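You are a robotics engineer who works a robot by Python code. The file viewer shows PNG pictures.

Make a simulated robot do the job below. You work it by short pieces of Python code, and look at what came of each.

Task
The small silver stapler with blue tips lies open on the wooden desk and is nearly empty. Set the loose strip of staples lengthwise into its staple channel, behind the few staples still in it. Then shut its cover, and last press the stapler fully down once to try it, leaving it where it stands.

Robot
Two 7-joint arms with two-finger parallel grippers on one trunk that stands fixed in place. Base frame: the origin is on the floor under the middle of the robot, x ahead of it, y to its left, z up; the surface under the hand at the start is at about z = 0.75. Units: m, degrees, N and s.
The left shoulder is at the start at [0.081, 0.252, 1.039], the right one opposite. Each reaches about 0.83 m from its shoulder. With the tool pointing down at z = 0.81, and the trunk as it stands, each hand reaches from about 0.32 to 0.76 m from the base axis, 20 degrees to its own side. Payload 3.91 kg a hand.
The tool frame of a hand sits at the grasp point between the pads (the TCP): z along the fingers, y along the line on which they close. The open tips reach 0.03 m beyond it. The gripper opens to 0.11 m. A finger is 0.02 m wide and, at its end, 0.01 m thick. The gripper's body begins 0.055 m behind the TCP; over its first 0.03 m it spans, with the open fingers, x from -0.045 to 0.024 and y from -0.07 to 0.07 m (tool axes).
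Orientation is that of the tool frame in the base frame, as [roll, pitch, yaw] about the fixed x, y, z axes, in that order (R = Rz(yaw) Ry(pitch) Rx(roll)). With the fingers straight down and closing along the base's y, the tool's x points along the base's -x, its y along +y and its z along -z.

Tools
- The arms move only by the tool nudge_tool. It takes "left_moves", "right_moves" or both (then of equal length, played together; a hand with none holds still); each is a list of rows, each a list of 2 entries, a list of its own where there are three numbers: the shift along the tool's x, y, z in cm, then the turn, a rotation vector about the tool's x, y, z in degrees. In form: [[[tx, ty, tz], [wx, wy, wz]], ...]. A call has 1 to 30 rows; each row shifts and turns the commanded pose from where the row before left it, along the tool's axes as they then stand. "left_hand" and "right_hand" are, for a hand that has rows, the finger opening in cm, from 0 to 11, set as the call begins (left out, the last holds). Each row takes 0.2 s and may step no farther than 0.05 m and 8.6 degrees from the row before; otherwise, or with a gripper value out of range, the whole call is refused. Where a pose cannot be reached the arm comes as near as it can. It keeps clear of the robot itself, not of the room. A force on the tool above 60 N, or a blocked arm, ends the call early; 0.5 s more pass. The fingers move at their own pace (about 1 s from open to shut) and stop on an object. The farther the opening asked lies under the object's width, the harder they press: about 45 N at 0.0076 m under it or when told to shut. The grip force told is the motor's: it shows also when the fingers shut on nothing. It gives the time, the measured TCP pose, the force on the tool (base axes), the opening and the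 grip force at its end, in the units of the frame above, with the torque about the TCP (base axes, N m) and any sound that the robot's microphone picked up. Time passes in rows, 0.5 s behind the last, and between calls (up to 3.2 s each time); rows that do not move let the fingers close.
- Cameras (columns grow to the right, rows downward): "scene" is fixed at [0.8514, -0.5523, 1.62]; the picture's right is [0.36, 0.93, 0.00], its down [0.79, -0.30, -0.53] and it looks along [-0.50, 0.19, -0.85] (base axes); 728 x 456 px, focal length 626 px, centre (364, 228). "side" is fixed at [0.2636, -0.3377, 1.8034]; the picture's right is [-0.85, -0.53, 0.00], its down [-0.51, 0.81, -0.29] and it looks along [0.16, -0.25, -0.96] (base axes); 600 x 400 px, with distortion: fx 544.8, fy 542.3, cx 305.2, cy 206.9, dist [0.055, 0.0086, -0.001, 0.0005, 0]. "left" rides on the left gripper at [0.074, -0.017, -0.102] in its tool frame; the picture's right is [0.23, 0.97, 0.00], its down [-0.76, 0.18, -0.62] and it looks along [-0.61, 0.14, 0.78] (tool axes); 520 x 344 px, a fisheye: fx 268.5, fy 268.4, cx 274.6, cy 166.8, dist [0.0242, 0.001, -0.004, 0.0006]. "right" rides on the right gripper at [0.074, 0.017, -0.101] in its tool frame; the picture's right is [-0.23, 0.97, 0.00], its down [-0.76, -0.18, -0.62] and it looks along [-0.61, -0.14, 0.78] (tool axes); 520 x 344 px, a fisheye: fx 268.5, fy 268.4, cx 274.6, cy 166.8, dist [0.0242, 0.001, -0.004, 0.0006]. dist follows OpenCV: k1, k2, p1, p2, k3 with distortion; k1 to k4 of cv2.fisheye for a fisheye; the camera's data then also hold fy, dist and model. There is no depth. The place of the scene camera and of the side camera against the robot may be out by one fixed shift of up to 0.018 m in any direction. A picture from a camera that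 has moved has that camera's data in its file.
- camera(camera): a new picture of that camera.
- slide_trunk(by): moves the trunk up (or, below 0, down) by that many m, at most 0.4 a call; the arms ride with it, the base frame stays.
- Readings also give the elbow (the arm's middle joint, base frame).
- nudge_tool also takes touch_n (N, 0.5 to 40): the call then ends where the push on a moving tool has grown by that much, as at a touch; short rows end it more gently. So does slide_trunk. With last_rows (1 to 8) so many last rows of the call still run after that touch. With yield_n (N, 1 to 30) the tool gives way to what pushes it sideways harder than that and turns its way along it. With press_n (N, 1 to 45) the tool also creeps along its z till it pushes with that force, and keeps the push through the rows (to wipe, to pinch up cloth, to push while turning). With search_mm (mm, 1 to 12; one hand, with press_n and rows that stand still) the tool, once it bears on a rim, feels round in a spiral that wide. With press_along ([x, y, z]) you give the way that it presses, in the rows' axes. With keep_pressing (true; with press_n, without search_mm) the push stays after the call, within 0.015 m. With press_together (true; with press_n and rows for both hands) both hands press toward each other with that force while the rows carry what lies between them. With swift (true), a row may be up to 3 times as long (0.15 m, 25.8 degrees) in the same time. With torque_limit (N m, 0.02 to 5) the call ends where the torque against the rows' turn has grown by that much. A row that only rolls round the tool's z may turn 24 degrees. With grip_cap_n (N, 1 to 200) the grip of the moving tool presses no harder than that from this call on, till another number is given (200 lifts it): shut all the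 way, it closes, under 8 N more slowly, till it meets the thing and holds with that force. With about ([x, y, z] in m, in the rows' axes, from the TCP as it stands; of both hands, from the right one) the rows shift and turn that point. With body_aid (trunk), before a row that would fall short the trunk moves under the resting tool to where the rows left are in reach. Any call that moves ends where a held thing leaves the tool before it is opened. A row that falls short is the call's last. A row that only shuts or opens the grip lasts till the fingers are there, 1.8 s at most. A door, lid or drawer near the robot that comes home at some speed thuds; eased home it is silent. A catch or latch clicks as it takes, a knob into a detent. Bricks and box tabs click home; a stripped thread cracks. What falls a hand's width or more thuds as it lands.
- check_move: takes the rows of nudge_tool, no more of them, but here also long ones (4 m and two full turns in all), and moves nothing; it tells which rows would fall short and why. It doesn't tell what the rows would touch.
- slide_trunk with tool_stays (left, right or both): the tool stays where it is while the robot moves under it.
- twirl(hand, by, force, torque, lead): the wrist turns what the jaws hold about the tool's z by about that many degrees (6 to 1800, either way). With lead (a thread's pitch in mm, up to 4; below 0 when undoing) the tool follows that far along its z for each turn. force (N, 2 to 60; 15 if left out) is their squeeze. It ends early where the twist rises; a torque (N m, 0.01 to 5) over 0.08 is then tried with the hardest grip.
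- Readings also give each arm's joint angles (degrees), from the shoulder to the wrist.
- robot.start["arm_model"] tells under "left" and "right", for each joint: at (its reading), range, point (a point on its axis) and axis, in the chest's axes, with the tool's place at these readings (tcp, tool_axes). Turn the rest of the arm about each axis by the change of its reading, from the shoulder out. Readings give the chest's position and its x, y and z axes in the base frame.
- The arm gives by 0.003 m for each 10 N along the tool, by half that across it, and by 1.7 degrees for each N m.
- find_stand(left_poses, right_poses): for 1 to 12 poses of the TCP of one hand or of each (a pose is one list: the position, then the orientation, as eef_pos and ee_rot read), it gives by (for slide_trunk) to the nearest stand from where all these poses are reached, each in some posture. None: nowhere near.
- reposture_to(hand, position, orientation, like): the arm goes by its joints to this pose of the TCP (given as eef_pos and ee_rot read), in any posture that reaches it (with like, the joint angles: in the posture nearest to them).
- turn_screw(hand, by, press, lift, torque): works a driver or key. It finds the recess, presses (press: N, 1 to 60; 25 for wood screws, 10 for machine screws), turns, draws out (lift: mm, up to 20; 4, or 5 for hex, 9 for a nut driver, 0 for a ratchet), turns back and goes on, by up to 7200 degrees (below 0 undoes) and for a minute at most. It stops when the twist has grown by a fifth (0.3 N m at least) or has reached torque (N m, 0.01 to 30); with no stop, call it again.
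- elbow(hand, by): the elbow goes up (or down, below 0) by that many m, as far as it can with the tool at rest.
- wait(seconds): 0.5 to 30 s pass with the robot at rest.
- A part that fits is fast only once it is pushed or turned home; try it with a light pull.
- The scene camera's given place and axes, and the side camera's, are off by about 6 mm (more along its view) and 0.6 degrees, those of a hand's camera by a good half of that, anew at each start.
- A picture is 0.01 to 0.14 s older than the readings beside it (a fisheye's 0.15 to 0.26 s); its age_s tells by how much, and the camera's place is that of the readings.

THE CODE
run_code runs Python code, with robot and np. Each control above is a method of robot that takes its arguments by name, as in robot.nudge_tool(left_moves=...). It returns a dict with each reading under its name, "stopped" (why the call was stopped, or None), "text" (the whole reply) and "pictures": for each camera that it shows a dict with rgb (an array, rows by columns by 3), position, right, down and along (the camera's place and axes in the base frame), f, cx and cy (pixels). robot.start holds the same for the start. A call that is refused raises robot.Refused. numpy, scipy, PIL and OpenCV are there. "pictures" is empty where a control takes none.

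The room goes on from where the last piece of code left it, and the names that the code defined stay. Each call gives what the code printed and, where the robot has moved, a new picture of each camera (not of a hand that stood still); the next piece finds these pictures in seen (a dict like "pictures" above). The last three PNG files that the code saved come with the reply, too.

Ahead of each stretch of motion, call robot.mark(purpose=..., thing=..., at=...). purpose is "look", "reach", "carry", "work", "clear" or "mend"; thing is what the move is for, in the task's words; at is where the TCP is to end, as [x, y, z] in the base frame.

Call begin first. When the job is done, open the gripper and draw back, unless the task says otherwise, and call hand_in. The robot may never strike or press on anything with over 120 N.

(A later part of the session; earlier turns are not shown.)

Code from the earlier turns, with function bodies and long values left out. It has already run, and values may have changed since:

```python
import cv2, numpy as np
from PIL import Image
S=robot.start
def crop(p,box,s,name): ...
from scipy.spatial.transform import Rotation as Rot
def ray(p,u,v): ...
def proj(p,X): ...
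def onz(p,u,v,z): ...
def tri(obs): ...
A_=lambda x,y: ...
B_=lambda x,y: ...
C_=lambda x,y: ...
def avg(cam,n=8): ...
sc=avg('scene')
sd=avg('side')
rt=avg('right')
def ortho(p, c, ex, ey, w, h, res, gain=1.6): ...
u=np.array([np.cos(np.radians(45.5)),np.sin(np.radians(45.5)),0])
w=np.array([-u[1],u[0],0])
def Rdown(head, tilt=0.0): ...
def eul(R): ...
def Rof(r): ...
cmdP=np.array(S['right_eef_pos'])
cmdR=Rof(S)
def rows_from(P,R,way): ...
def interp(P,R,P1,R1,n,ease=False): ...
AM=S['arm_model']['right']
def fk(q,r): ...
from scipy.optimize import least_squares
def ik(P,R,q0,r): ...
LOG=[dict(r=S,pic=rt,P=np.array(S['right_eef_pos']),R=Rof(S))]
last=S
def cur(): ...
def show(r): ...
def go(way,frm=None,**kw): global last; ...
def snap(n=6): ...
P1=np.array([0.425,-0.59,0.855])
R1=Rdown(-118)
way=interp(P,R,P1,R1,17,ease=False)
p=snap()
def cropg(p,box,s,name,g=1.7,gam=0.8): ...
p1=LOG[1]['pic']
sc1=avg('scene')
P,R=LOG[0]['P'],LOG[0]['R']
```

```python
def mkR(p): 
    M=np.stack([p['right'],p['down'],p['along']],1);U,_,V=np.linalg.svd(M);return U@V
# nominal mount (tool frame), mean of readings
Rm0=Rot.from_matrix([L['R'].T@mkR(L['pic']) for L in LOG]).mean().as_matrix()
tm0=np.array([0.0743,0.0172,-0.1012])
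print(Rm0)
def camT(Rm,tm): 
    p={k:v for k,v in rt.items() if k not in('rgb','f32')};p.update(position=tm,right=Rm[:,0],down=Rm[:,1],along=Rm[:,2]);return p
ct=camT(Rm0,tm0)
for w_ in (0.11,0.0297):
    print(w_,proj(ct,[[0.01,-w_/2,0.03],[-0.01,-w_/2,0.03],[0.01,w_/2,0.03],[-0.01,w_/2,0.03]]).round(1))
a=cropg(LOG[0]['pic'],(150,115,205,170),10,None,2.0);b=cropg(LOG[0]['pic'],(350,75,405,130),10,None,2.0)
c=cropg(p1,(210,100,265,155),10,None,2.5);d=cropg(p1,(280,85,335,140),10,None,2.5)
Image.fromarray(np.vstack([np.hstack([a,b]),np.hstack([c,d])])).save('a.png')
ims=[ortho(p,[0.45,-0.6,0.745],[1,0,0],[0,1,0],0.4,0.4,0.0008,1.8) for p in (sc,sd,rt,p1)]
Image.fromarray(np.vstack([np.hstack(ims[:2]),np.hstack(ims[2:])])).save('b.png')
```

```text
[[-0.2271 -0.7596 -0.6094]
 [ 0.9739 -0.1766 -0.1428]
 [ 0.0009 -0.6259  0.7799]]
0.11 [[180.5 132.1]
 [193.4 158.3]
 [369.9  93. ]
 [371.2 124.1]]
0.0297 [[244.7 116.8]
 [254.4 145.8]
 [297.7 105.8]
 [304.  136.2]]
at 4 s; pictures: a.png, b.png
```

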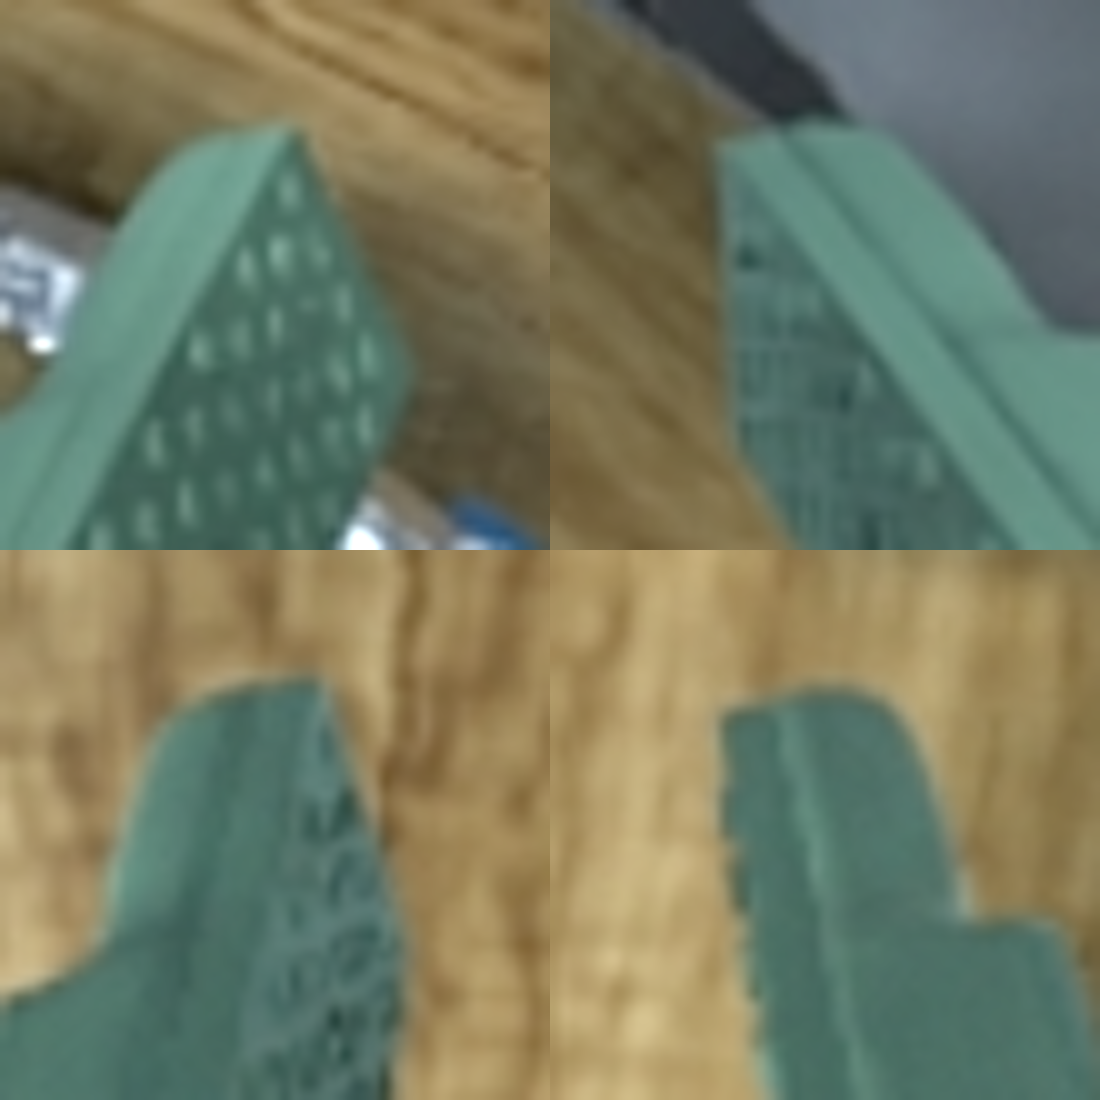

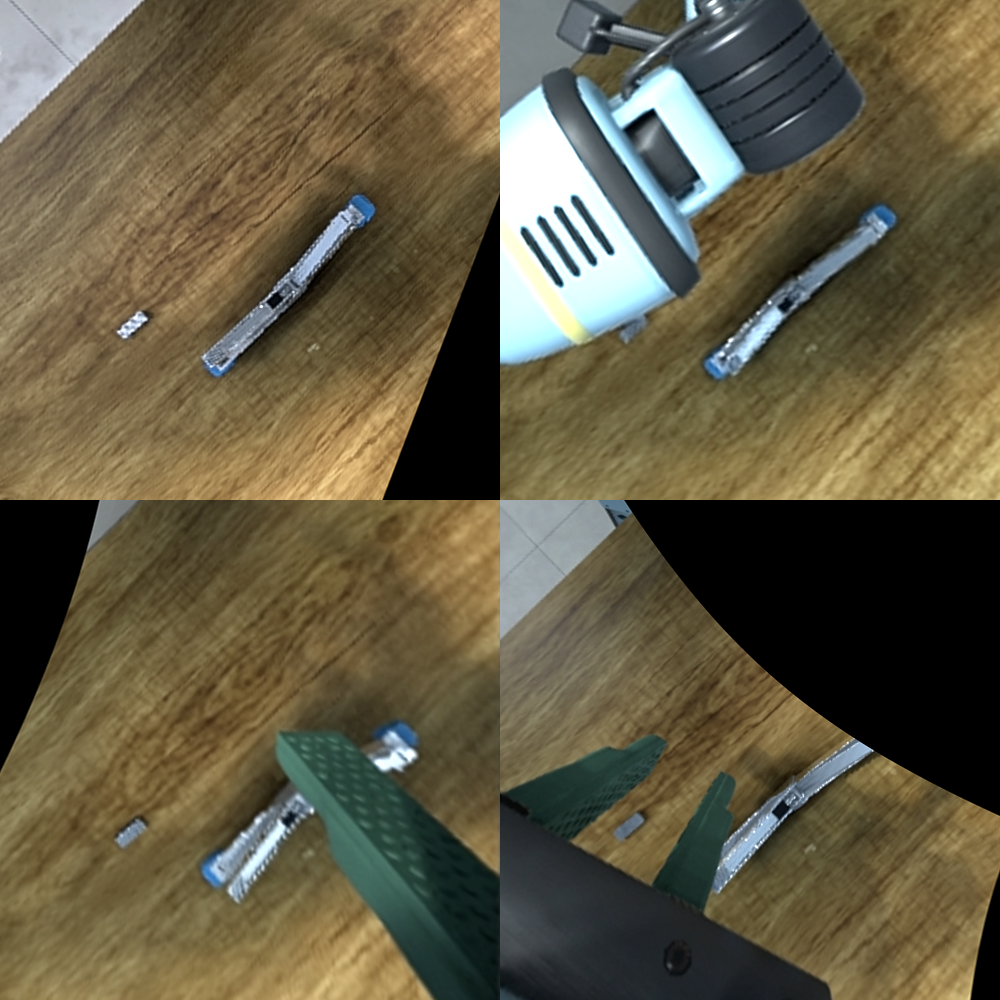

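```python
from scipy import ndimage as ndi
def deskmask(p):
    a=cv2.GaussianBlur(p['f32'].astype(np.float32),(0,0),1.0)
    m=(a[...,0]>a[...,2]*1.22+1)&(a[...,0]>a[...,1]*0.93)&(a[...,0]>14)
    m=ndi.binary_opening(m,iterations=2);m=ndi.binary_erosion(m,iterations=2)
    return m
def orthog(p,c,size,res,z):
    n=int(size/res);a=(np.arange(n)-n/2+.5)*res
    X=np.stack(np.broadcast_arrays(c[0]+a[None,:],c[1]-a[:,None],z),-1)
    uv=proj(p,X.reshape(-1,3)).reshape(n,n,2).astype(np.float32)
    g=np.log(p['f32'][...,:2].mean(2).astype(np.float32)+3)
    im=cv2.remap(g,uv[...,0],uv[...,1],cv2.INTER_CUBIC)
    m=cv2.remap(deskmask(p).astype(np.float32),uv[...,0],uv[...,1],cv2.INTER_LINEAR)>0.99
    m&=((X-p['position'])@p['along']>0.02)
    return im,m,X
def bp(im,m,s1,s2):
    mf=m.astype(np.float32)
    G=lambda s:cv2.GaussianBlur(im*mf,(0,0),s)/(cv2.GaussianBlur(mf,(0,0),s)+1e-6)
    return (G(s1)-G(s2))*mf
def match(pa,pb,c,size,res,z,half=20,srch=10,step=16,thr=0.7,s1=1.0,s2=6):
    A,ma,X=orthog(pa,c,size,res,z);B,mb,_=orthog(pb,c,size,res,z)
    A=bp(A,ma,s1,s2);B=bp(B,mb,s1,s2);n=A.shape[0];out=[]
    for i in range(half+srch,n-half-srch,step):
        for j in range(half+srch,n-half-srch,step):
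            if ma[i-half:i+half+1,j-half:j+half+1].mean()<0.995 or mb[i-half-2:i+half+3,j-half-2:j+half+3].mean()<0.99: continue
            cc=cv2.matchTemplate(B[i-half-srch:i+half+srch+1,j-half-srch:j+half+srch+1],A[i-half:i+half+1,j-half:j+half+1],cv2.TM_CCOEFF_NORMED)
            y,x=np.unravel_index(cc.argmax(),cc.shape)
            if cc[y,x]<thr or min(y,x)==0 or max(y,x)==2*srch: continue
            g=np.array([cc[y,x+1]-cc[y,x-1],cc[y+1,x]-cc[y-1,x]])/2
            H=np.array([[cc[y,x+1]+cc[y,x-1]-2*cc[y,x],0],[0,cc[y+1,x]+cc[y-1,x]-2*cc[y,x]]]);H[0,1]=H[1,0]=(cc[y+1,x+1]+cc[y-1,x-1]-cc[y+1,x-1]-cc[y-1,x+1])/4
            if np.linalg.eigvalsh(-H).min()<0.004: continue
            d=-np.linalg.solve(H,g)
            if abs(d).max()>1: continue
            Xb=X[i,j]+np.array([(x-srch+d[0])*res,-(y-srch+d[1])*res,0])
            out.append(np.r_[proj(pa,X[i,j])[0],proj(pb,Xb)[0]])
    return np.array(out).reshape(-1,4)
def nrm(p,uv):
    uv=np.array(uv,float).reshape(-1,1,2);m=p.get('model');fx=p['f'];fy=p.get('fy',fx)
    K=np.array([[fx,0,p['cx']],[0,fy,p['cy']],[0,0,1.]])
    if m=='fisheye': n=cv2.fisheye.undistortPoints(uv,K,np.array(p['dist'],float))[:,0]
    elif m=='radial': n=cv2.undistortPoints(uv,K,np.array(p['dist'],float))[:,0]
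    else: n=(uv[:,0]-[p['cx'],p['cy']])/[fx,fy]
    return np.c_[n,np.ones(len(n))]
M={}
M[(0,1)]=match(rt,p1,[0.42,-0.62],0.6,0.001,0.746)
M[('sc',0)]=match(sc,rt,[0.5,-0.5],0.9,0.0015,0.746,thr=0.65)
M[('sc',1)]=match(sc,p1,[0.42,-0.62],0.6,0.0012,0.746,thr=0.65)
M[('sd',0)]=match(sd,rt,[0.5,-0.5],0.9,0.0015,0.746,thr=0.65)
M[('sd','sc')]=match(sd,sc,[0.5,-0.5],0.9,0.0015,0.746,thr=0.65)
print({k:len(v) for k,v in M.items()})
FING=[(0.11,1,-1,(178.7,126.8)),(0.11,-1,-1,(191.0,151.5)),(0.11,1,1,(366.4,89.2)),(0.11,-1,1,(367.6,118.5)),(0.0297,1,-1,(241.8,112.1)),(0.0297,-1,-1,(250.3,139.0)),(0.0297,1,1,(296.6,101.0))]
def setpose(p,Rc,t):
    q=dict(p);q.update(position=t,right=Rc[:,0],down=Rc[:,1],along=Rc[:,2]);return q
def unpack(x):
    o={}
    o['Rm']=Rm0@Rot.from_rotvec(np.radians(x[0:3])).as_matrix();o['tm']=tm0+x[3:6]/1000;o['z']=0.746+x[6]/1000
    for k,p,i in(('sc',sc,7),('sd',sd,13)):
        o[k]=setpose(p,mkR(p)@Rot.from_rotvec(np.radians(x[i:i+3])).as_matrix(),p['position']+x[i+3:i+6]/1000)
    o['fw']=0.01+x[19]/1000;o['fz']=0.03+x[20]/1000;o['fy']=x[21]/1000
    for n,L in enumerate(LOG):
        i=22+6*n
        # tool pose: mean of reading and camera data
        Rc=mkR(L['pic'])@Rm0.T;Pc=L['pic']['position']-Rc@tm0
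        Rt=Rot.from_matrix([Rc,L['R']]).mean().as_matrix();Pt=(Pc+L['P'])/2
        Rt=Rt@Rot.from_rotvec(np.radians(x[i:i+3])).as_matrix();Pt=Pt+x[i+3:i+6]/1000
        o[('T',n)]=(Pt,Rt);o[n]=setpose(L['pic'],Rt@o['Rm'],Pt+Rt@o['tm'])
    return o
EXTRA=[]
def BA(x0=None):
    pic=lambda k:{'sc':sc,'sd':sd}[k] if isinstance(k,str) else LOG[k]['pic']
    N={k:(nrm(pic(k[0]),v[:,:2]),nrm(pic(k[1]),v[:,2:])) for k,v in M.items() if len(v)}
    sig=np.r_[[0.35]*3,[3.5]*3,10,[0.6]*3,[12]*3,[0.6]*3,[12]*3,1.0,1.0,0.4,([0.1]*3+[0.35]*3)*len(LOG)]
    def hit(p,n,z):
        d=n@np.stack([p['right'],p['down'],p['along']]);t=(z-p['position'][2])/d[:,2]
        return p['position'][:2]+d[:,:2]*t[:,None],t*np.linalg.norm(d,axis=1)/p['f']
    def f(x,v=False):
        o=unpack(x);res=[x/sig]
        for k,(na,nb) in N.items():
            a,sa=hit(o[k[0]],na,o['z']);b,sb=hit(o[k[1]],nb,o['z'])
            e=(a-b)/(np.hypot(sa,sb)*0.5)[:,None];e=e/np.sqrt(1+(e**2).sum(1,keepdims=True)/4)
            res.append(e.ravel())
            if v: print(k,len(a),'median mm',np.median(np.linalg.norm(a-b,axis=1))*1000)
        ct=camT(o['Rm'],o['tm'])
        e=proj(ct,[[sx*o['fw'],sy*(w_/2+o['fy']),o['fz']] for w_,sx,sy,_ in FING])-np.array([F[3] for F in FING])
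        if v: print('finger px',e.round(1).tolist())
        res.append((e/np.array([[0.4,0.5] if F[1]>0 else [0.5,1.5] for F in FING])).ravel())
        for g in EXTRA: res.append(np.atleast_1d(g(o)))
        return np.concatenate(res)
    x=np.zeros(len(sig))
    if x0 is not None: x[:len(x0)]=x0
    s=least_squares(f,x);f(s.x,True)
    sd_=np.sqrt(np.diag(np.linalg.inv(s.jac.T@s.jac)))
    print('mount',s.x[:6].round(2),'+-',sd_[:6].round(2),'deskz',0.746+s.x[6]/1000,'+-',sd_[6].round(2),'finger',s.x[19:22].round(2))
    print('sc',s.x[7:13].round(2),'sd',s.x[13:19].round(2));print(s.x[22:].reshape(-1,6).round(2))
    return s.x,unpack(s.x)
xb,C=BA()
```

```text
{(0, 1): 54, ('sc', 0): 163, ('sc', 1): 40, ('sd', 0): 96, ('sd', 'sc'): 151}
(0, 1) 54 median mm 0.10502131739389352
('sc', 0) 163 median mm 0.09515512075202934
('sc', 1) 40 median mm 0.10917501322253276
('sd', 0) 96 median mm 0.15458808666212384
('sd', 'sc') 151 median mm 0.12729824071157192
finger px [[0.3, 0.1], [-0.3, 0.2], [0.2, -0.1], [0.3, -0.1], [-0.0, -0.0], [0.3, 0.4], [-0.6, 0.0]]
mount [ 0.15  0.33 -0.4  -1.67  0.49 -4.23] +- [0.1  0.12 0.12 0.44 0.3  1.08] deskz 0.7483727763194338 +- 1.26 finger [-0.52  0.47  0.71]
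sc [ 0.25 -0.02 -0.11  2.3  -3.44  3.02] sd [-0.14 -0.05  0.37  0.33 -1.65 11.74]
[[-0.06 -0.    0.12  0.03 -0.01 -0.03]
 [ 0.06  0.02 -0.14 -0.03  0.01  0.02]]
at 4 s; pictures: none, as the robot has not moved
```

```python
zd=C['z']
def grid(im,res,step,col=(255,0,0)):
    im=im.copy();h,w=im.shape[:2];k=step/res
    ov=im.copy()
    for i in range(-50,51):
        x=int(round(w/2-.5+i*k));y=int(round(h/2-.5+i*k));c=(255,255,0) if i==0 else col
        if 0<=x<w: ov[:,x]=c
        if 0<=y<h: ov[y,:]=c
    return (0.6*im+0.4*ov).astype(np.uint8)
rowsI=[]
for z in (zd+0.003,zd+0.006):
    rowsI.append(np.hstack([grid(ortho(C[k],[0.356,-0.662,z],u,w,0.04,0.03,0.0001,1.8),0.0001,0.005) for k in ('sc',0,1)]))
Image.fromarray(np.vstack(rowsI)).save('a.png')
pts={'pusher':[('sc',A_(451,614)),('sd',B_(467,233)),(0,C_(466,638)),(1,(0,325+333/9-.5,55+352/9-.5))],
'chanfront':[('sc',A_(163,468)),('sd',B_(688,171)),(0,C_(192,548)),(1,(0,325+222/9-.5,55+1025/9-.5))],
'strip':[('sc',A_(242,184)),(0,C_(186,183)),(1,(0,195+511/7-.5,85+628/7-.5))],
'coverblue':[('sc',A_(908,795)),('sd',B_(103,290)),(0,C_(862,875))],
'baseblue':[('sc',A_(133,510)),('sd',B_(730,195)),(0,C_(200,470))]}
for k,o in pts.items(): print(k,tri([(C[c],q[1],q[2]) for c,q in o]))
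```

```text
pusher (array([ 0.476 , -0.6408,  0.7646]), [0.6, 0.9, 0.6, 0.2])
chanfront (array([ 0.4299, -0.6876,  0.778 ]), [0.5, 0.4, 0.8, 1.3])
strip (array([ 0.3569, -0.6617,  0.7526]), [0.1, 0.2, 0.2])
coverblue (array([ 0.5513, -0.5655,  0.7807]), [1.2, 2.0, 1.2])
baseblue (array([ 0.4211, -0.6991,  0.7477]), [1.0, 1.7, 0.9])
at 4 s; pictures: a.png
```

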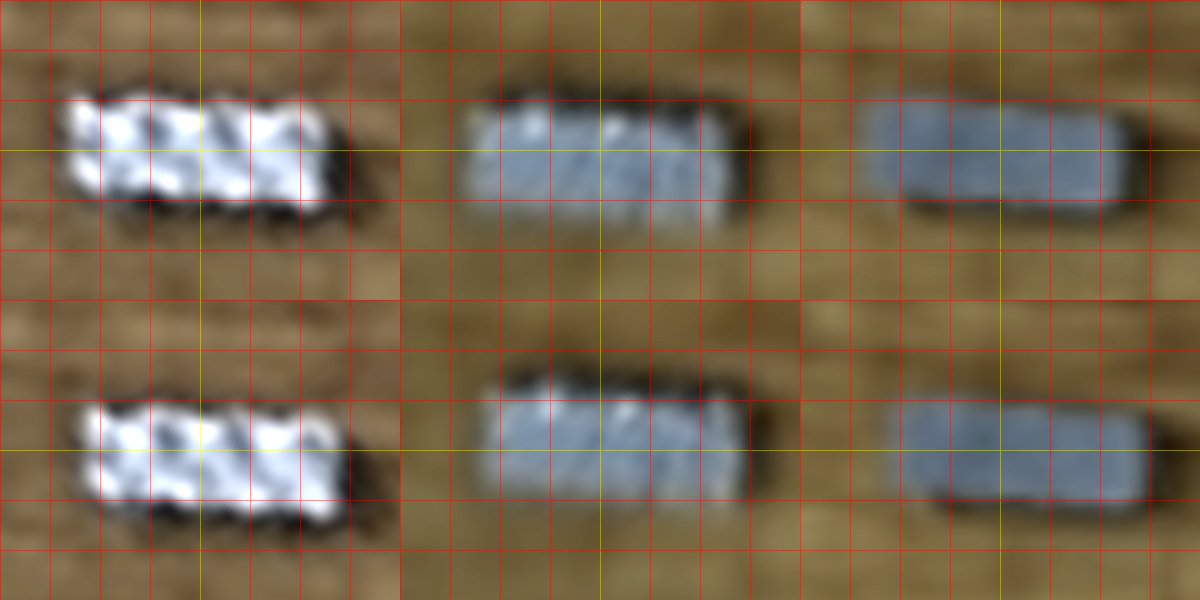

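```python
cmdP,cmdR=P1,R1
P2=np.array([0.3569,-0.6617,0.798]);R2=Rdown(-138)
way=interp(cmdP,cmdR,P2,R2,7,ease=True)
r=go(way,frm=(cmdP,cmdR));cmdP,cmdR=P2,R2
p2=snap()
crop(p2,(0,0,520,344),2,'a.png');cropg(p2,(215,60,335,170),9,'b.png',1.8)
```

```text
stopped: None | t 5.7 pos [0.358, -0.6616, 0.7983] rot [179.6, -0.2, 42.2] F [0.1, 0.2, -0.2] M [0.0, 0.03, -0.02] w 0.0297 gf 0.0 q [43.8, 106.5, -38.8, 89.6, -71.6, 62.8, -54.1]
  > right joints allow a turn about the tool's z of: [290.0, -120.0]
snap 2
at 6 s; pictures: scene, right, side, a.png, b.png
```

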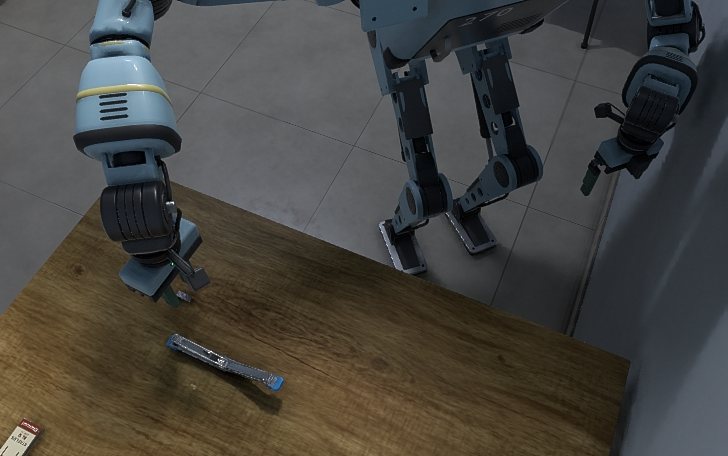

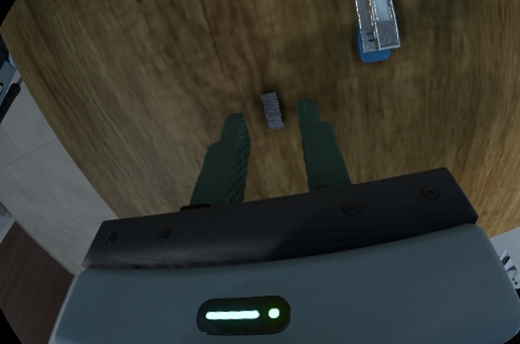

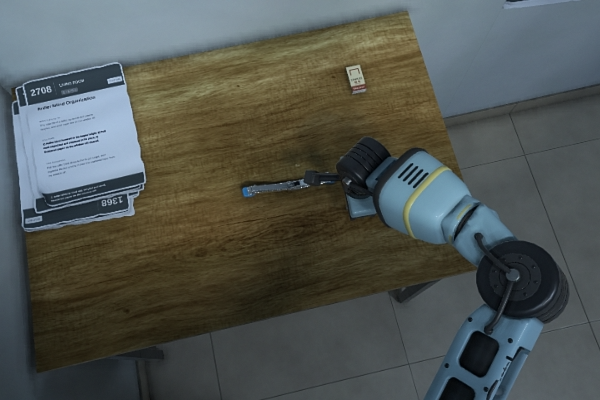

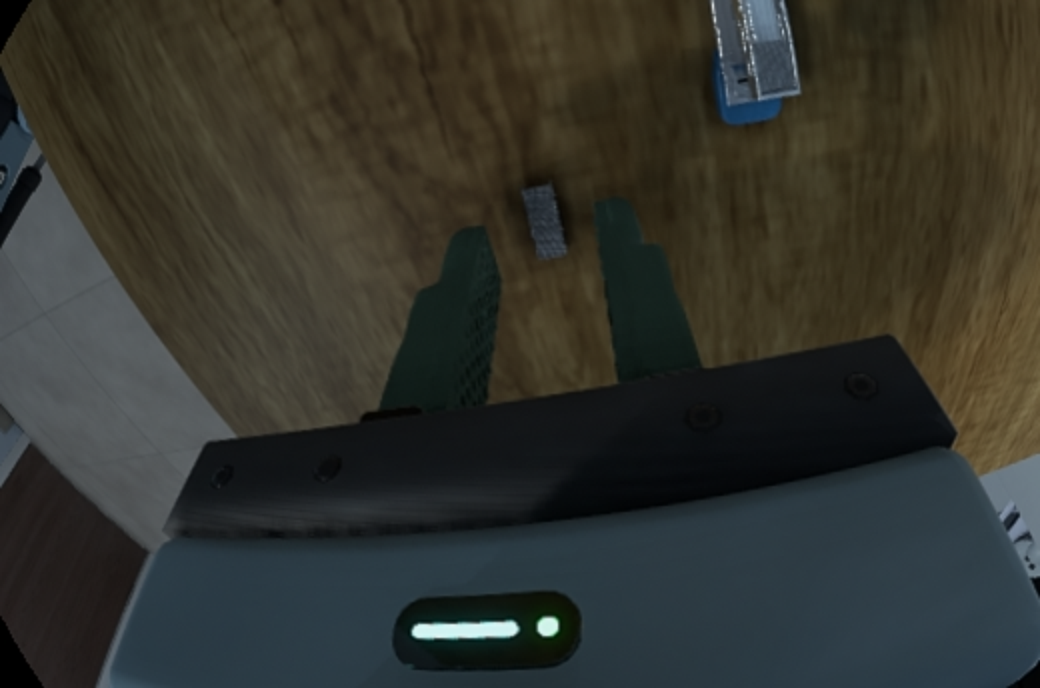

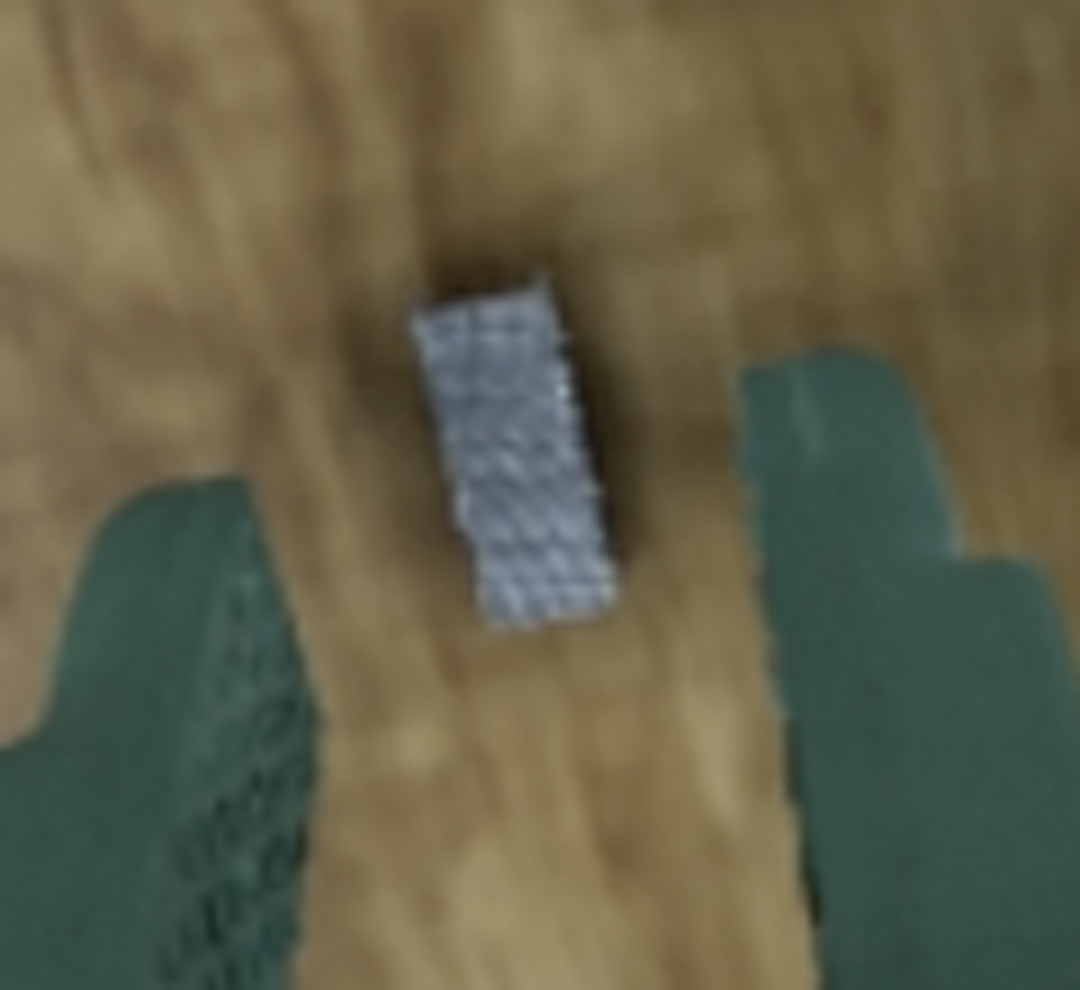

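```python
C=unpack(np.r_[xb,np.zeros(6)])
M[(1,2)]=match(C[1],C[2],[0.38,-0.64],0.4,0.0007,zd,step=20)
M[(0,2)]=match(C[0],C[2],[0.38,-0.64],0.5,0.001,zd)
M[('sc',2)]=match(C['sc'],C[2],[0.38,-0.64],0.5,0.0012,zd,thr=0.65)
xb,C=BA(xb);zd=C['z']
u2=np.array([np.cos(np.radians(42)),np.sin(np.radians(42)),0]);w2=np.array([-u2[1],u2[0],0])
rowsI=[]
for z in (zd+0.004,zd+0.005):
    rowsI.append(np.hstack([grid(ortho(C[k],[0.3569,-0.6617,z],u2,w2,0.04,0.03,0.0001,1.8),0.0001,0.005) for k in (0,1,2)]))
Image.fromarray(np.vstack(rowsI)).save('a.png')
cropg(p2,(345,0,415,70),14,'b.png',1.3)
print(C[('T',2)][0],eul(C[('T',2)][1]))
```

```text
(0, 1) 54 median mm 0.11469463375901735
('sc', 0) 163 median mm 0.10205570324486317
('sc', 1) 40 median mm 0.1344377303018817
('sd', 0) 96 median mm 0.15784130774963087
('sd', 'sc') 151 median mm 0.1267348601549195
(1, 2) 47 median mm 0.09956534019804301
(0, 2) 52 median mm 0.12697838797215974
('sc', 2) 42 median mm 0.14941746666090788
finger px [[0.3, 0.2], [-0.2, 0.3], [0.1, -0.2], [0.3, -0.2], [-0.2, 0.0], [0.3, 0.5], [-0.6, 0.0]]
mount [ 0.16  0.23 -0.36 -1.7   0.77 -4.32] +- [0.09 0.1  0.11 0.4  0.26 1.07] deskz 0.7473476327107176 +- 1.16 finger [-0.51  0.5   0.75]
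sc [ 0.25  0.06  0.02  3.32 -4.82  4.52] sd [-0.16 -0.01  0.5   0.34 -1.12 13.85]
[[-0.11 -0.02  0.17 -0.06  0.22 -0.08]
 [ 0.02  0.03 -0.1  -0.23 -0.23 -0.42]
 [ 0.08  0.01 -0.05  0.29  0.02  0.48]]
[ 0.3576 -0.6617  0.7981] [179.6142  -0.2647  42.2164]
at 6 s; pictures: a.png, b.png
```

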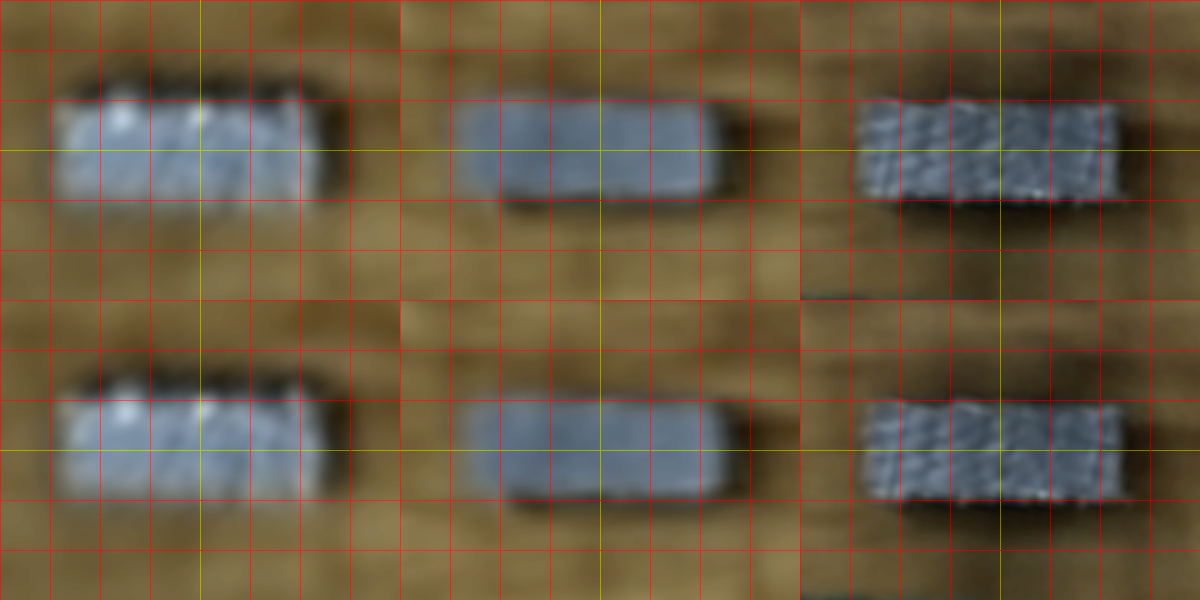

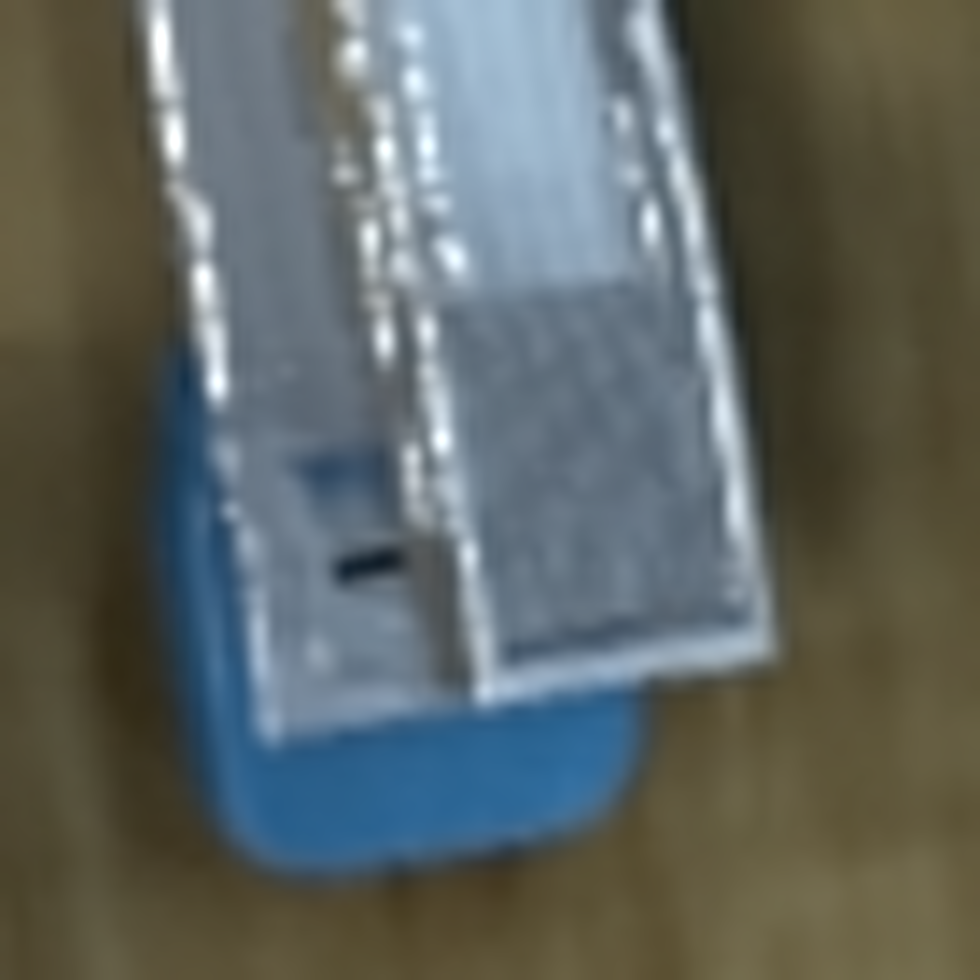

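```python
Pt,Rt=C[('T',2)]
# correct the small standing error of the arm
Rc=R2@(Rt.T@R2); 
tgt=np.array([0.3564,-0.6621,0.0]);off=cmdP-Pt
zs=[0.794,0.790,0.786,0.7835,0.782,0.781]+list(np.arange(0.7805,0.774,-0.0005))
way=[]
for i,z in enumerate(zs):
    s=min(1,(i+1)/3)
    xy=cmdP[:2]*(1-s)+s*(tgt[:2]+off[:2])
    way.append((np.r_[xy,z],R2@Rot.from_rotvec(s*Rot.from_matrix(R2.T@Rc).as_rotvec()).as_matrix()))
robot.mark(purpose='reach',thing='loose strip of staples',at=[0.3564,-0.6621,0.780])
r=go(way,frm=(cmdP,cmdR),touch_n=2.0)
p3=snap()
cropg(p3,(215,80,335,170),9,'b.png',1.8)
C=unpack(np.r_[xb,np.zeros(6)])
M[(2,3)]=match(C[2],C[3],[0.36,-0.66],0.3,0.0006,zd,step=20)
M[(1,3)]=match(C[1],C[3],[0.38,-0.64],0.4,0.0007,zd,step=20)
xb,C=BA(xb);zd=C['z']
Pt,Rt=C[('T',3)];print(Pt,eul(Rt),'tip above desk mm',(Pt[2]-C['fz']-zd)*1000)
```

```text
stopped: stopped in row 11 (right hand): the force on the tool changed by as much as was asked; the commanded pose now lies on the row's line, as far along as the tool got | t 8.4 pos [0.356, -0.6622, 0.7803] rot [-179.9, 0.1, 41.7] F [0.7, -0.2, 0.4] M [-0.02, -0.04, -0.03] w 0.0297 gf 0.1 q [42.5, 104.6, -38.7, 88.9, -73.0, 62.0, -53.2]
  > right joints allow a turn about the tool's z of: [290.0, -120.0]
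  > stopped in row 11 (right hand): the force on the tool changed by as much as was asked; the commanded pose now lies on the row's line, as far along as the tool got
snap 3
(0, 1) 54 median mm 0.1033519121177857
('sc', 0) 163 median mm 0.1011497858884806
('sc', 1) 40 median mm 0.13884096684381983
('sd', 0) 96 median mm 0.16093743958831266
('sd', 'sc') 151 median mm 0.12701904896948227
(1, 2) 47 median mm 0.09129535212030278
(0, 2) 52 median mm 0.12204128999239945
('sc', 2) 42 median mm 0.1373476601284213
(2, 3) 135 median mm 0.07144129283695452
(1, 3) 41 median mm 0.06640522856955328
finger px [[0.3, 0.2], [-0.3, 0.2], [0.1, -0.2], [0.3, -0.3], [-0.1, 0.0], [0.3, 0.4], [-0.7, 0.0]]
mount [ 0.19  0.26 -0.36 -1.82  0.68 -4.25] +- [0.08 0.1  0.11 0.39 0.25 1.07] deskz 0.7476101170667074 +- 1.13 finger [-0.54  0.5   0.72]
sc [ 0.26  0.03 -0.04  2.84 -4.14  3.46] sd [-0.17 -0.03  0.44  0.68 -1.53 12.6 ]
[[-0.1  -0.03  0.12 -0.01  0.2  -0.17]
 [ 0.04  0.05 -0.15 -0.11 -0.01 -0.37]
 [ 0.09  0.01 -0.11  0.62  0.37  0.6 ]
 [-0.05 -0.01  0.15 -0.51 -0.55 -0.07]]
[ 0.3556 -0.6617  0.7793] [-179.9703   -0.0202   41.4977] tip above desk mm 1.221870881134901
at 8 s; pictures: scene, right, side, b.png
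```

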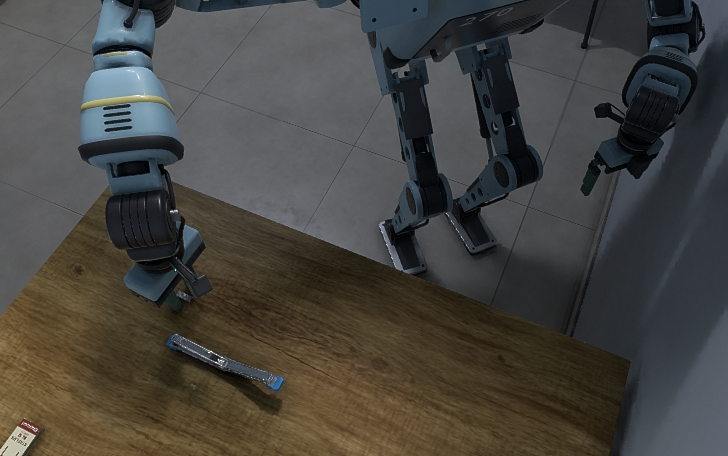

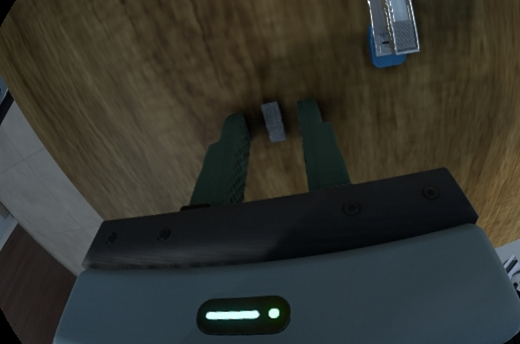

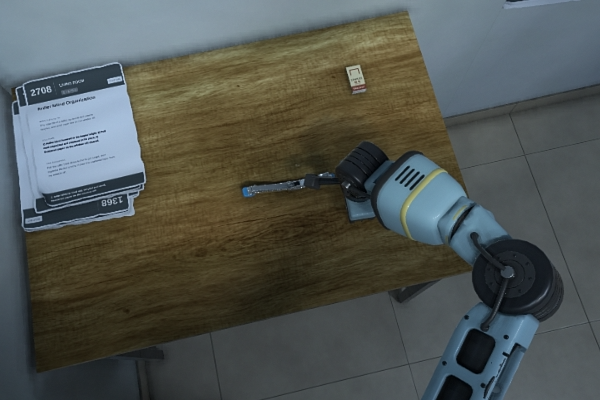

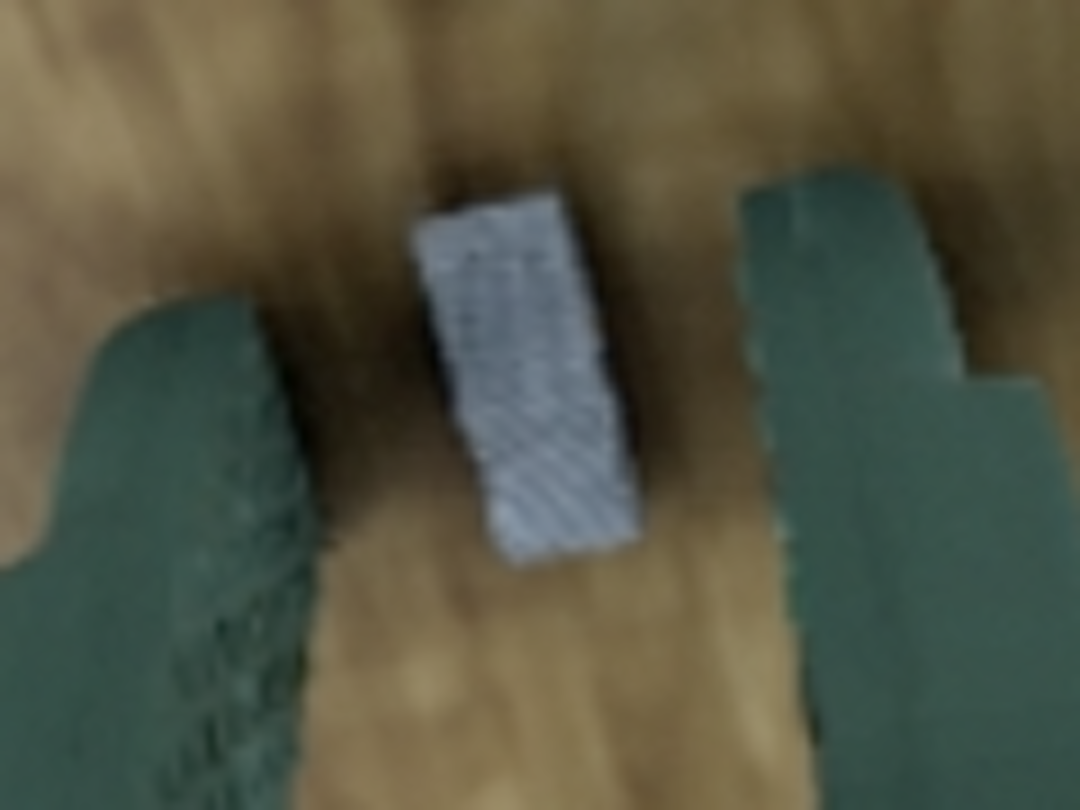

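```python
EXTRA.append(lambda o:((o[('T',3)][0][2]-o['fz']-o['z'])*1000-0.15)/0.3)
xb,C=BA(xb);zd=C['z']
Pt,Rt=C[('T',3)];print(Pt,eul(Rt),'tip above desk mm',(Pt[2]-C['fz']-zd)*1000)
def toolpt(X,n): Pt,Rt=C[('T',n)];return Rt.T@(X-Pt)*1000
c3=[(410,228),(556,188),(645,535),(505,570)];c2=[(410,315),(545,283),(623,603),(487,636)]
for a,b in zip(c3,c2):
    uv=(215+a[0]/9-.5,80+a[1]/9-.5)
    print(toolpt(onz(C[3],*uv,zd+0.0048),3).round(2),toolpt(onz(C[2],215+b[0]/9-.5,60+b[1]/9-.5,zd+0.0048),3).round(2))
rowsI=[]
for z in (zd+0.004,zd+0.005,zd+0.006):
    rowsI.append(np.hstack([grid(ortho(C[k],[0.3564,-0.6621,z],u2,w2,0.036,0.02,0.0001,1.8),0.0001,0.005) for k in ('sc',0,3)]))
Image.fromarray(np.vstack(rowsI)).save('a.png')
```

```text
(0, 1) 54 median mm 0.10560140737038105
('sc', 0) 163 median mm 0.10275559081040378
('sc', 1) 40 median mm 0.13558293179848233
('sd', 0) 96 median mm 0.15767726512331398
('sd', 'sc') 151 median mm 0.12691402192006104
(1, 2) 47 median mm 0.09452622698461002
(0, 2) 52 median mm 0.12597848978567555
('sc', 2) 42 median mm 0.14632235764575732
(2, 3) 135 median mm 0.07052750379624657
(1, 3) 41 median mm 0.07009094973794633
finger px [[0.5, -0.1], [-0.2, -0.2], [0.0, -0.1], [0.2, -0.4], [-0.2, -0.1], [0.1, 0.1], [-0.4, -0.0]]
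mount [ 0.19  0.32 -0.43 -1.52  0.6  -4.9 ] +- [0.08 0.09 0.1  0.34 0.24 0.99] deskz 0.7484443813368042 +- 1.01 finger [-0.56  0.56  0.88]
sc [ 0.26 -0.01 -0.12  2.56 -3.36  3.58] sd [-0.17 -0.06  0.35  0.41 -1.72 12.53]
[[-0.1  -0.04  0.11  0.1   0.16 -0.24]
 [ 0.04  0.05 -0.16 -0.2  -0.02 -0.37]
 [ 0.1   0.01 -0.11  0.62  0.39  0.63]
 [-0.04 -0.    0.14 -0.52 -0.53 -0.04]]
[ 0.3556 -0.6617  0.7794] [-179.9626   -0.0246   41.502 ] tip above desk mm 0.372486462609789
[13.41 -3.67 26.14] [13.76 -3.6  26.14]
[14.06  5.44 26.13] [14.14  5.73 26.13]
[-11.22   5.79  26.12] [-11.25   6.17  26.12]
[-11.92  -3.69  26.13] [-11.93  -3.99  26.13]
at 8 s; pictures: a.png
```

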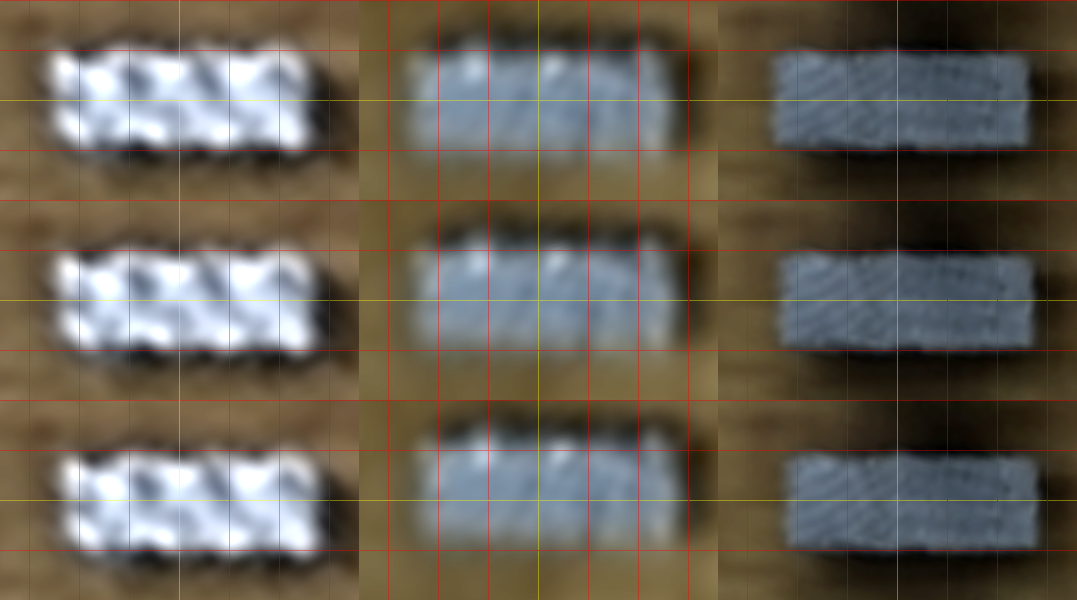

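```python
def raw(rows,**kw):
    global last
    r=robot.nudge_tool(right_moves=rows,**kw);last=r;show(r);return r
Z=[[0,0,0],[0,0,0]]
r=raw([[[0.1,0.1,-0.2],[0,0,0]]])
r=raw([Z]*6,right_hand=0.0,grip_cap_n=6)
p4=snap()
cropg(p4,(215,80,335,170),9,'b.png',1.8)
C=unpack(np.r_[xb,np.zeros(6)])
M[(3,4)]=match(C[3],C[4],[0.36,-0.66],0.3,0.0006,zd,step=24)
xb,C=BA(xb);zd=C['z']
Pt,Rt=C[('T',4)];print(Pt,eul(Rt),'tip above desk mm',(Pt[2]-C['fz']-zd)*1000)
```

```text
stopped: None | t 9.0 pos [0.359, -0.6631, 0.7827] rot [-179.9, 0.1, 41.7] F [0.3, -0.1, 0.0] M [0.02, -0.02, 0.02] w 0.0297 gf 0.0 q [42.5, 104.4, -38.1, 88.5, -73.1, 62.5, -53.3]
  > right joints allow a turn about the tool's z of: [290.0, -120.0]
stopped: None | t 12.0 pos [0.3579, -0.6631, 0.7808] rot [-179.9, 0.1, 41.7] F [0.1, -0.5, 0.4] M [-0.01, 0.04, 0.02] w 0.0087 gf 15.8 q [42.5, 104.5, -38.3, 88.7, -73.0, 62.4, -53.3]
  > right joints allow a turn about the tool's z of: [290.0, -120.0]
snap 4
(0, 1) 54 median mm 0.09845670707214806
('sc', 0) 163 median mm 0.1005853360806127
('sc', 1) 40 median mm 0.13045710368796207
('sd', 0) 96 median mm 0.15766067998849287
('sd', 'sc') 151 median mm 0.12852868076021157
(1, 2) 47 median mm 0.09478323650896323
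(0, 2) 52 median mm 0.13352063071945067
('sc', 2) 42 median mm 0.13825136666234447
(2, 3) 135 median mm 0.07618858649777778
(1, 3) 41 median mm 0.06977708279631403
(3, 4) 98 median mm 0.04250620234289642
finger px [[0.5, -0.1], [-0.2, -0.2], [0.0, -0.1], [0.2, -0.4], [-0.2, -0.1], [0.1, 0.1], [-0.4, -0.0]]
mount [ 0.19  0.33 -0.43 -1.53  0.55 -4.87] +- [0.08 0.09 0.1  0.34 0.24 0.99] deskz 0.7485192091490475 +- 1.0 finger [-0.56  0.57  0.87]
sc [ 0.26 -0.04 -0.16  2.5  -2.96  3.38] sd [-0.17 -0.07  0.31  0.4  -1.88 12.28]
[[-0.09 -0.04  0.08  0.1   0.12 -0.24]
 [ 0.05  0.05 -0.19 -0.12 -0.01 -0.32]
 [ 0.1   0.01 -0.15  0.8   0.39  0.7 ]
 [-0.04 -0.01  0.1  -0.32 -0.53  0.05]
 [-0.02  0.01  0.14 -0.46  0.03 -0.2 ]]
[ 0.3569 -0.6621  0.781 ] [-179.9402    0.0461   41.5487] tip above desk mm 1.8714201335512382
at 12 s; pictures: scene, right, side, b.png
```

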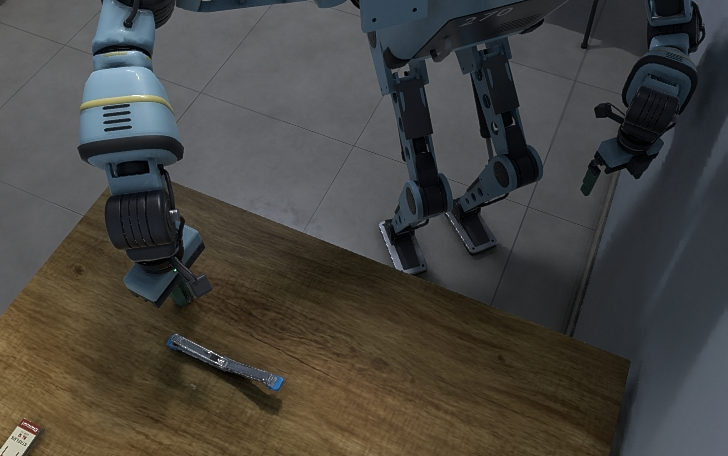

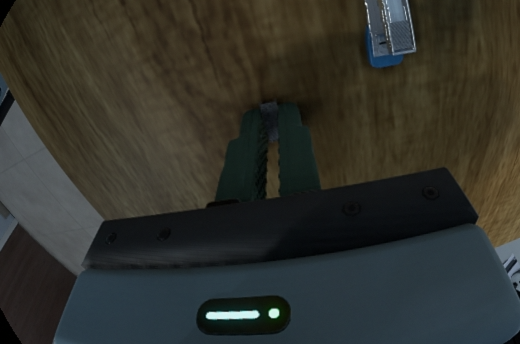

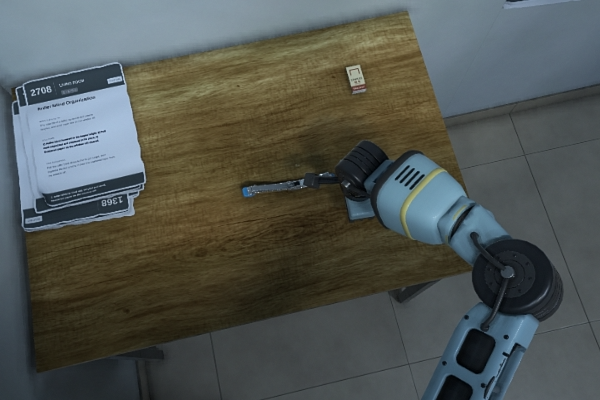

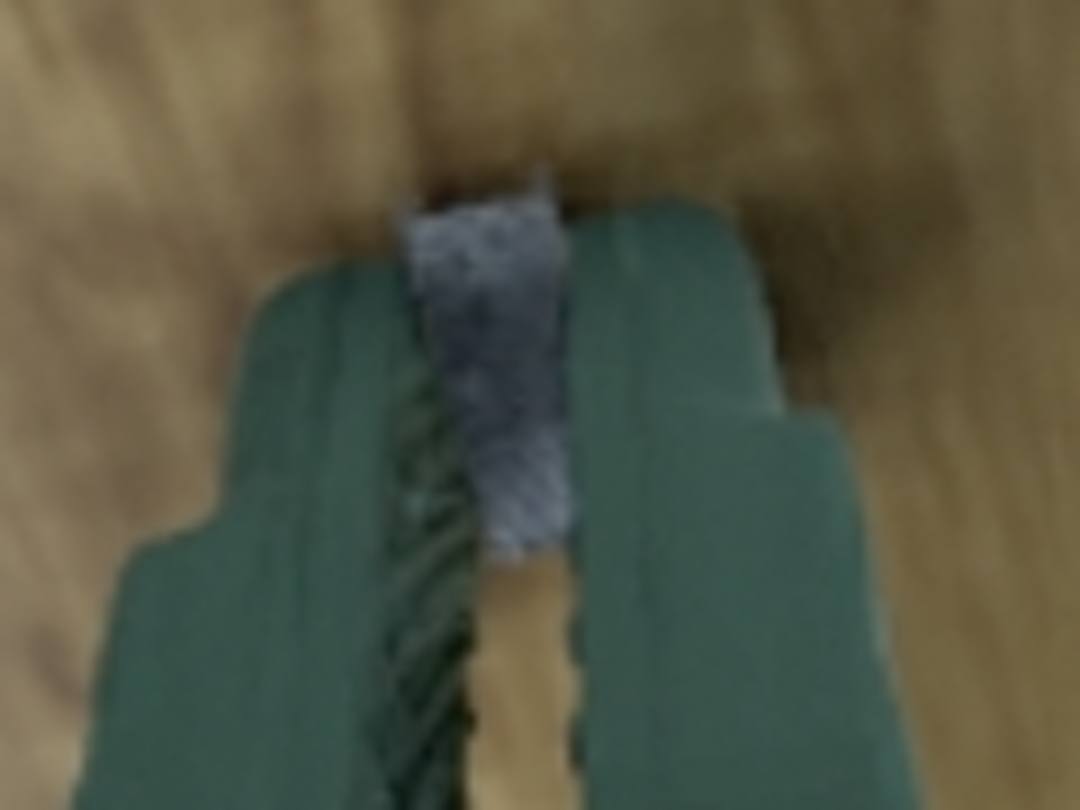

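```python
def frame(az,inc):
    a=np.radians(az);i=np.radians(inc)
    uu=np.array([np.cos(a)*np.cos(i),np.sin(a)*np.cos(i),-np.sin(i)])  # front -> hinge
    ww=np.array([-np.sin(a),np.cos(a),0]);return uu,ww,np.cross(uu,ww)
F0=np.array([0.4299,-0.6876,0.779])
cu,cw,cn=frame(45.4,11.5)
ims=[grid(ortho(C[k],F0+cu*0.04,cu,cw,0.11,0.024,0.0001,1.4),0.0001,0.005) for k in ('sc','sd',0,1,2)]
Image.fromarray(np.vstack(ims)).save('a.png')
Image.fromarray(np.hstack([cropg(LOG[3]['pic'],(360,0,430,70),8,None,1.3),cropg(LOG[4]['pic'],(360,0,430,70),8,None,1.3)])).save('b.png')
```

```text
at 12 s; pictures: a.png, b.png
```

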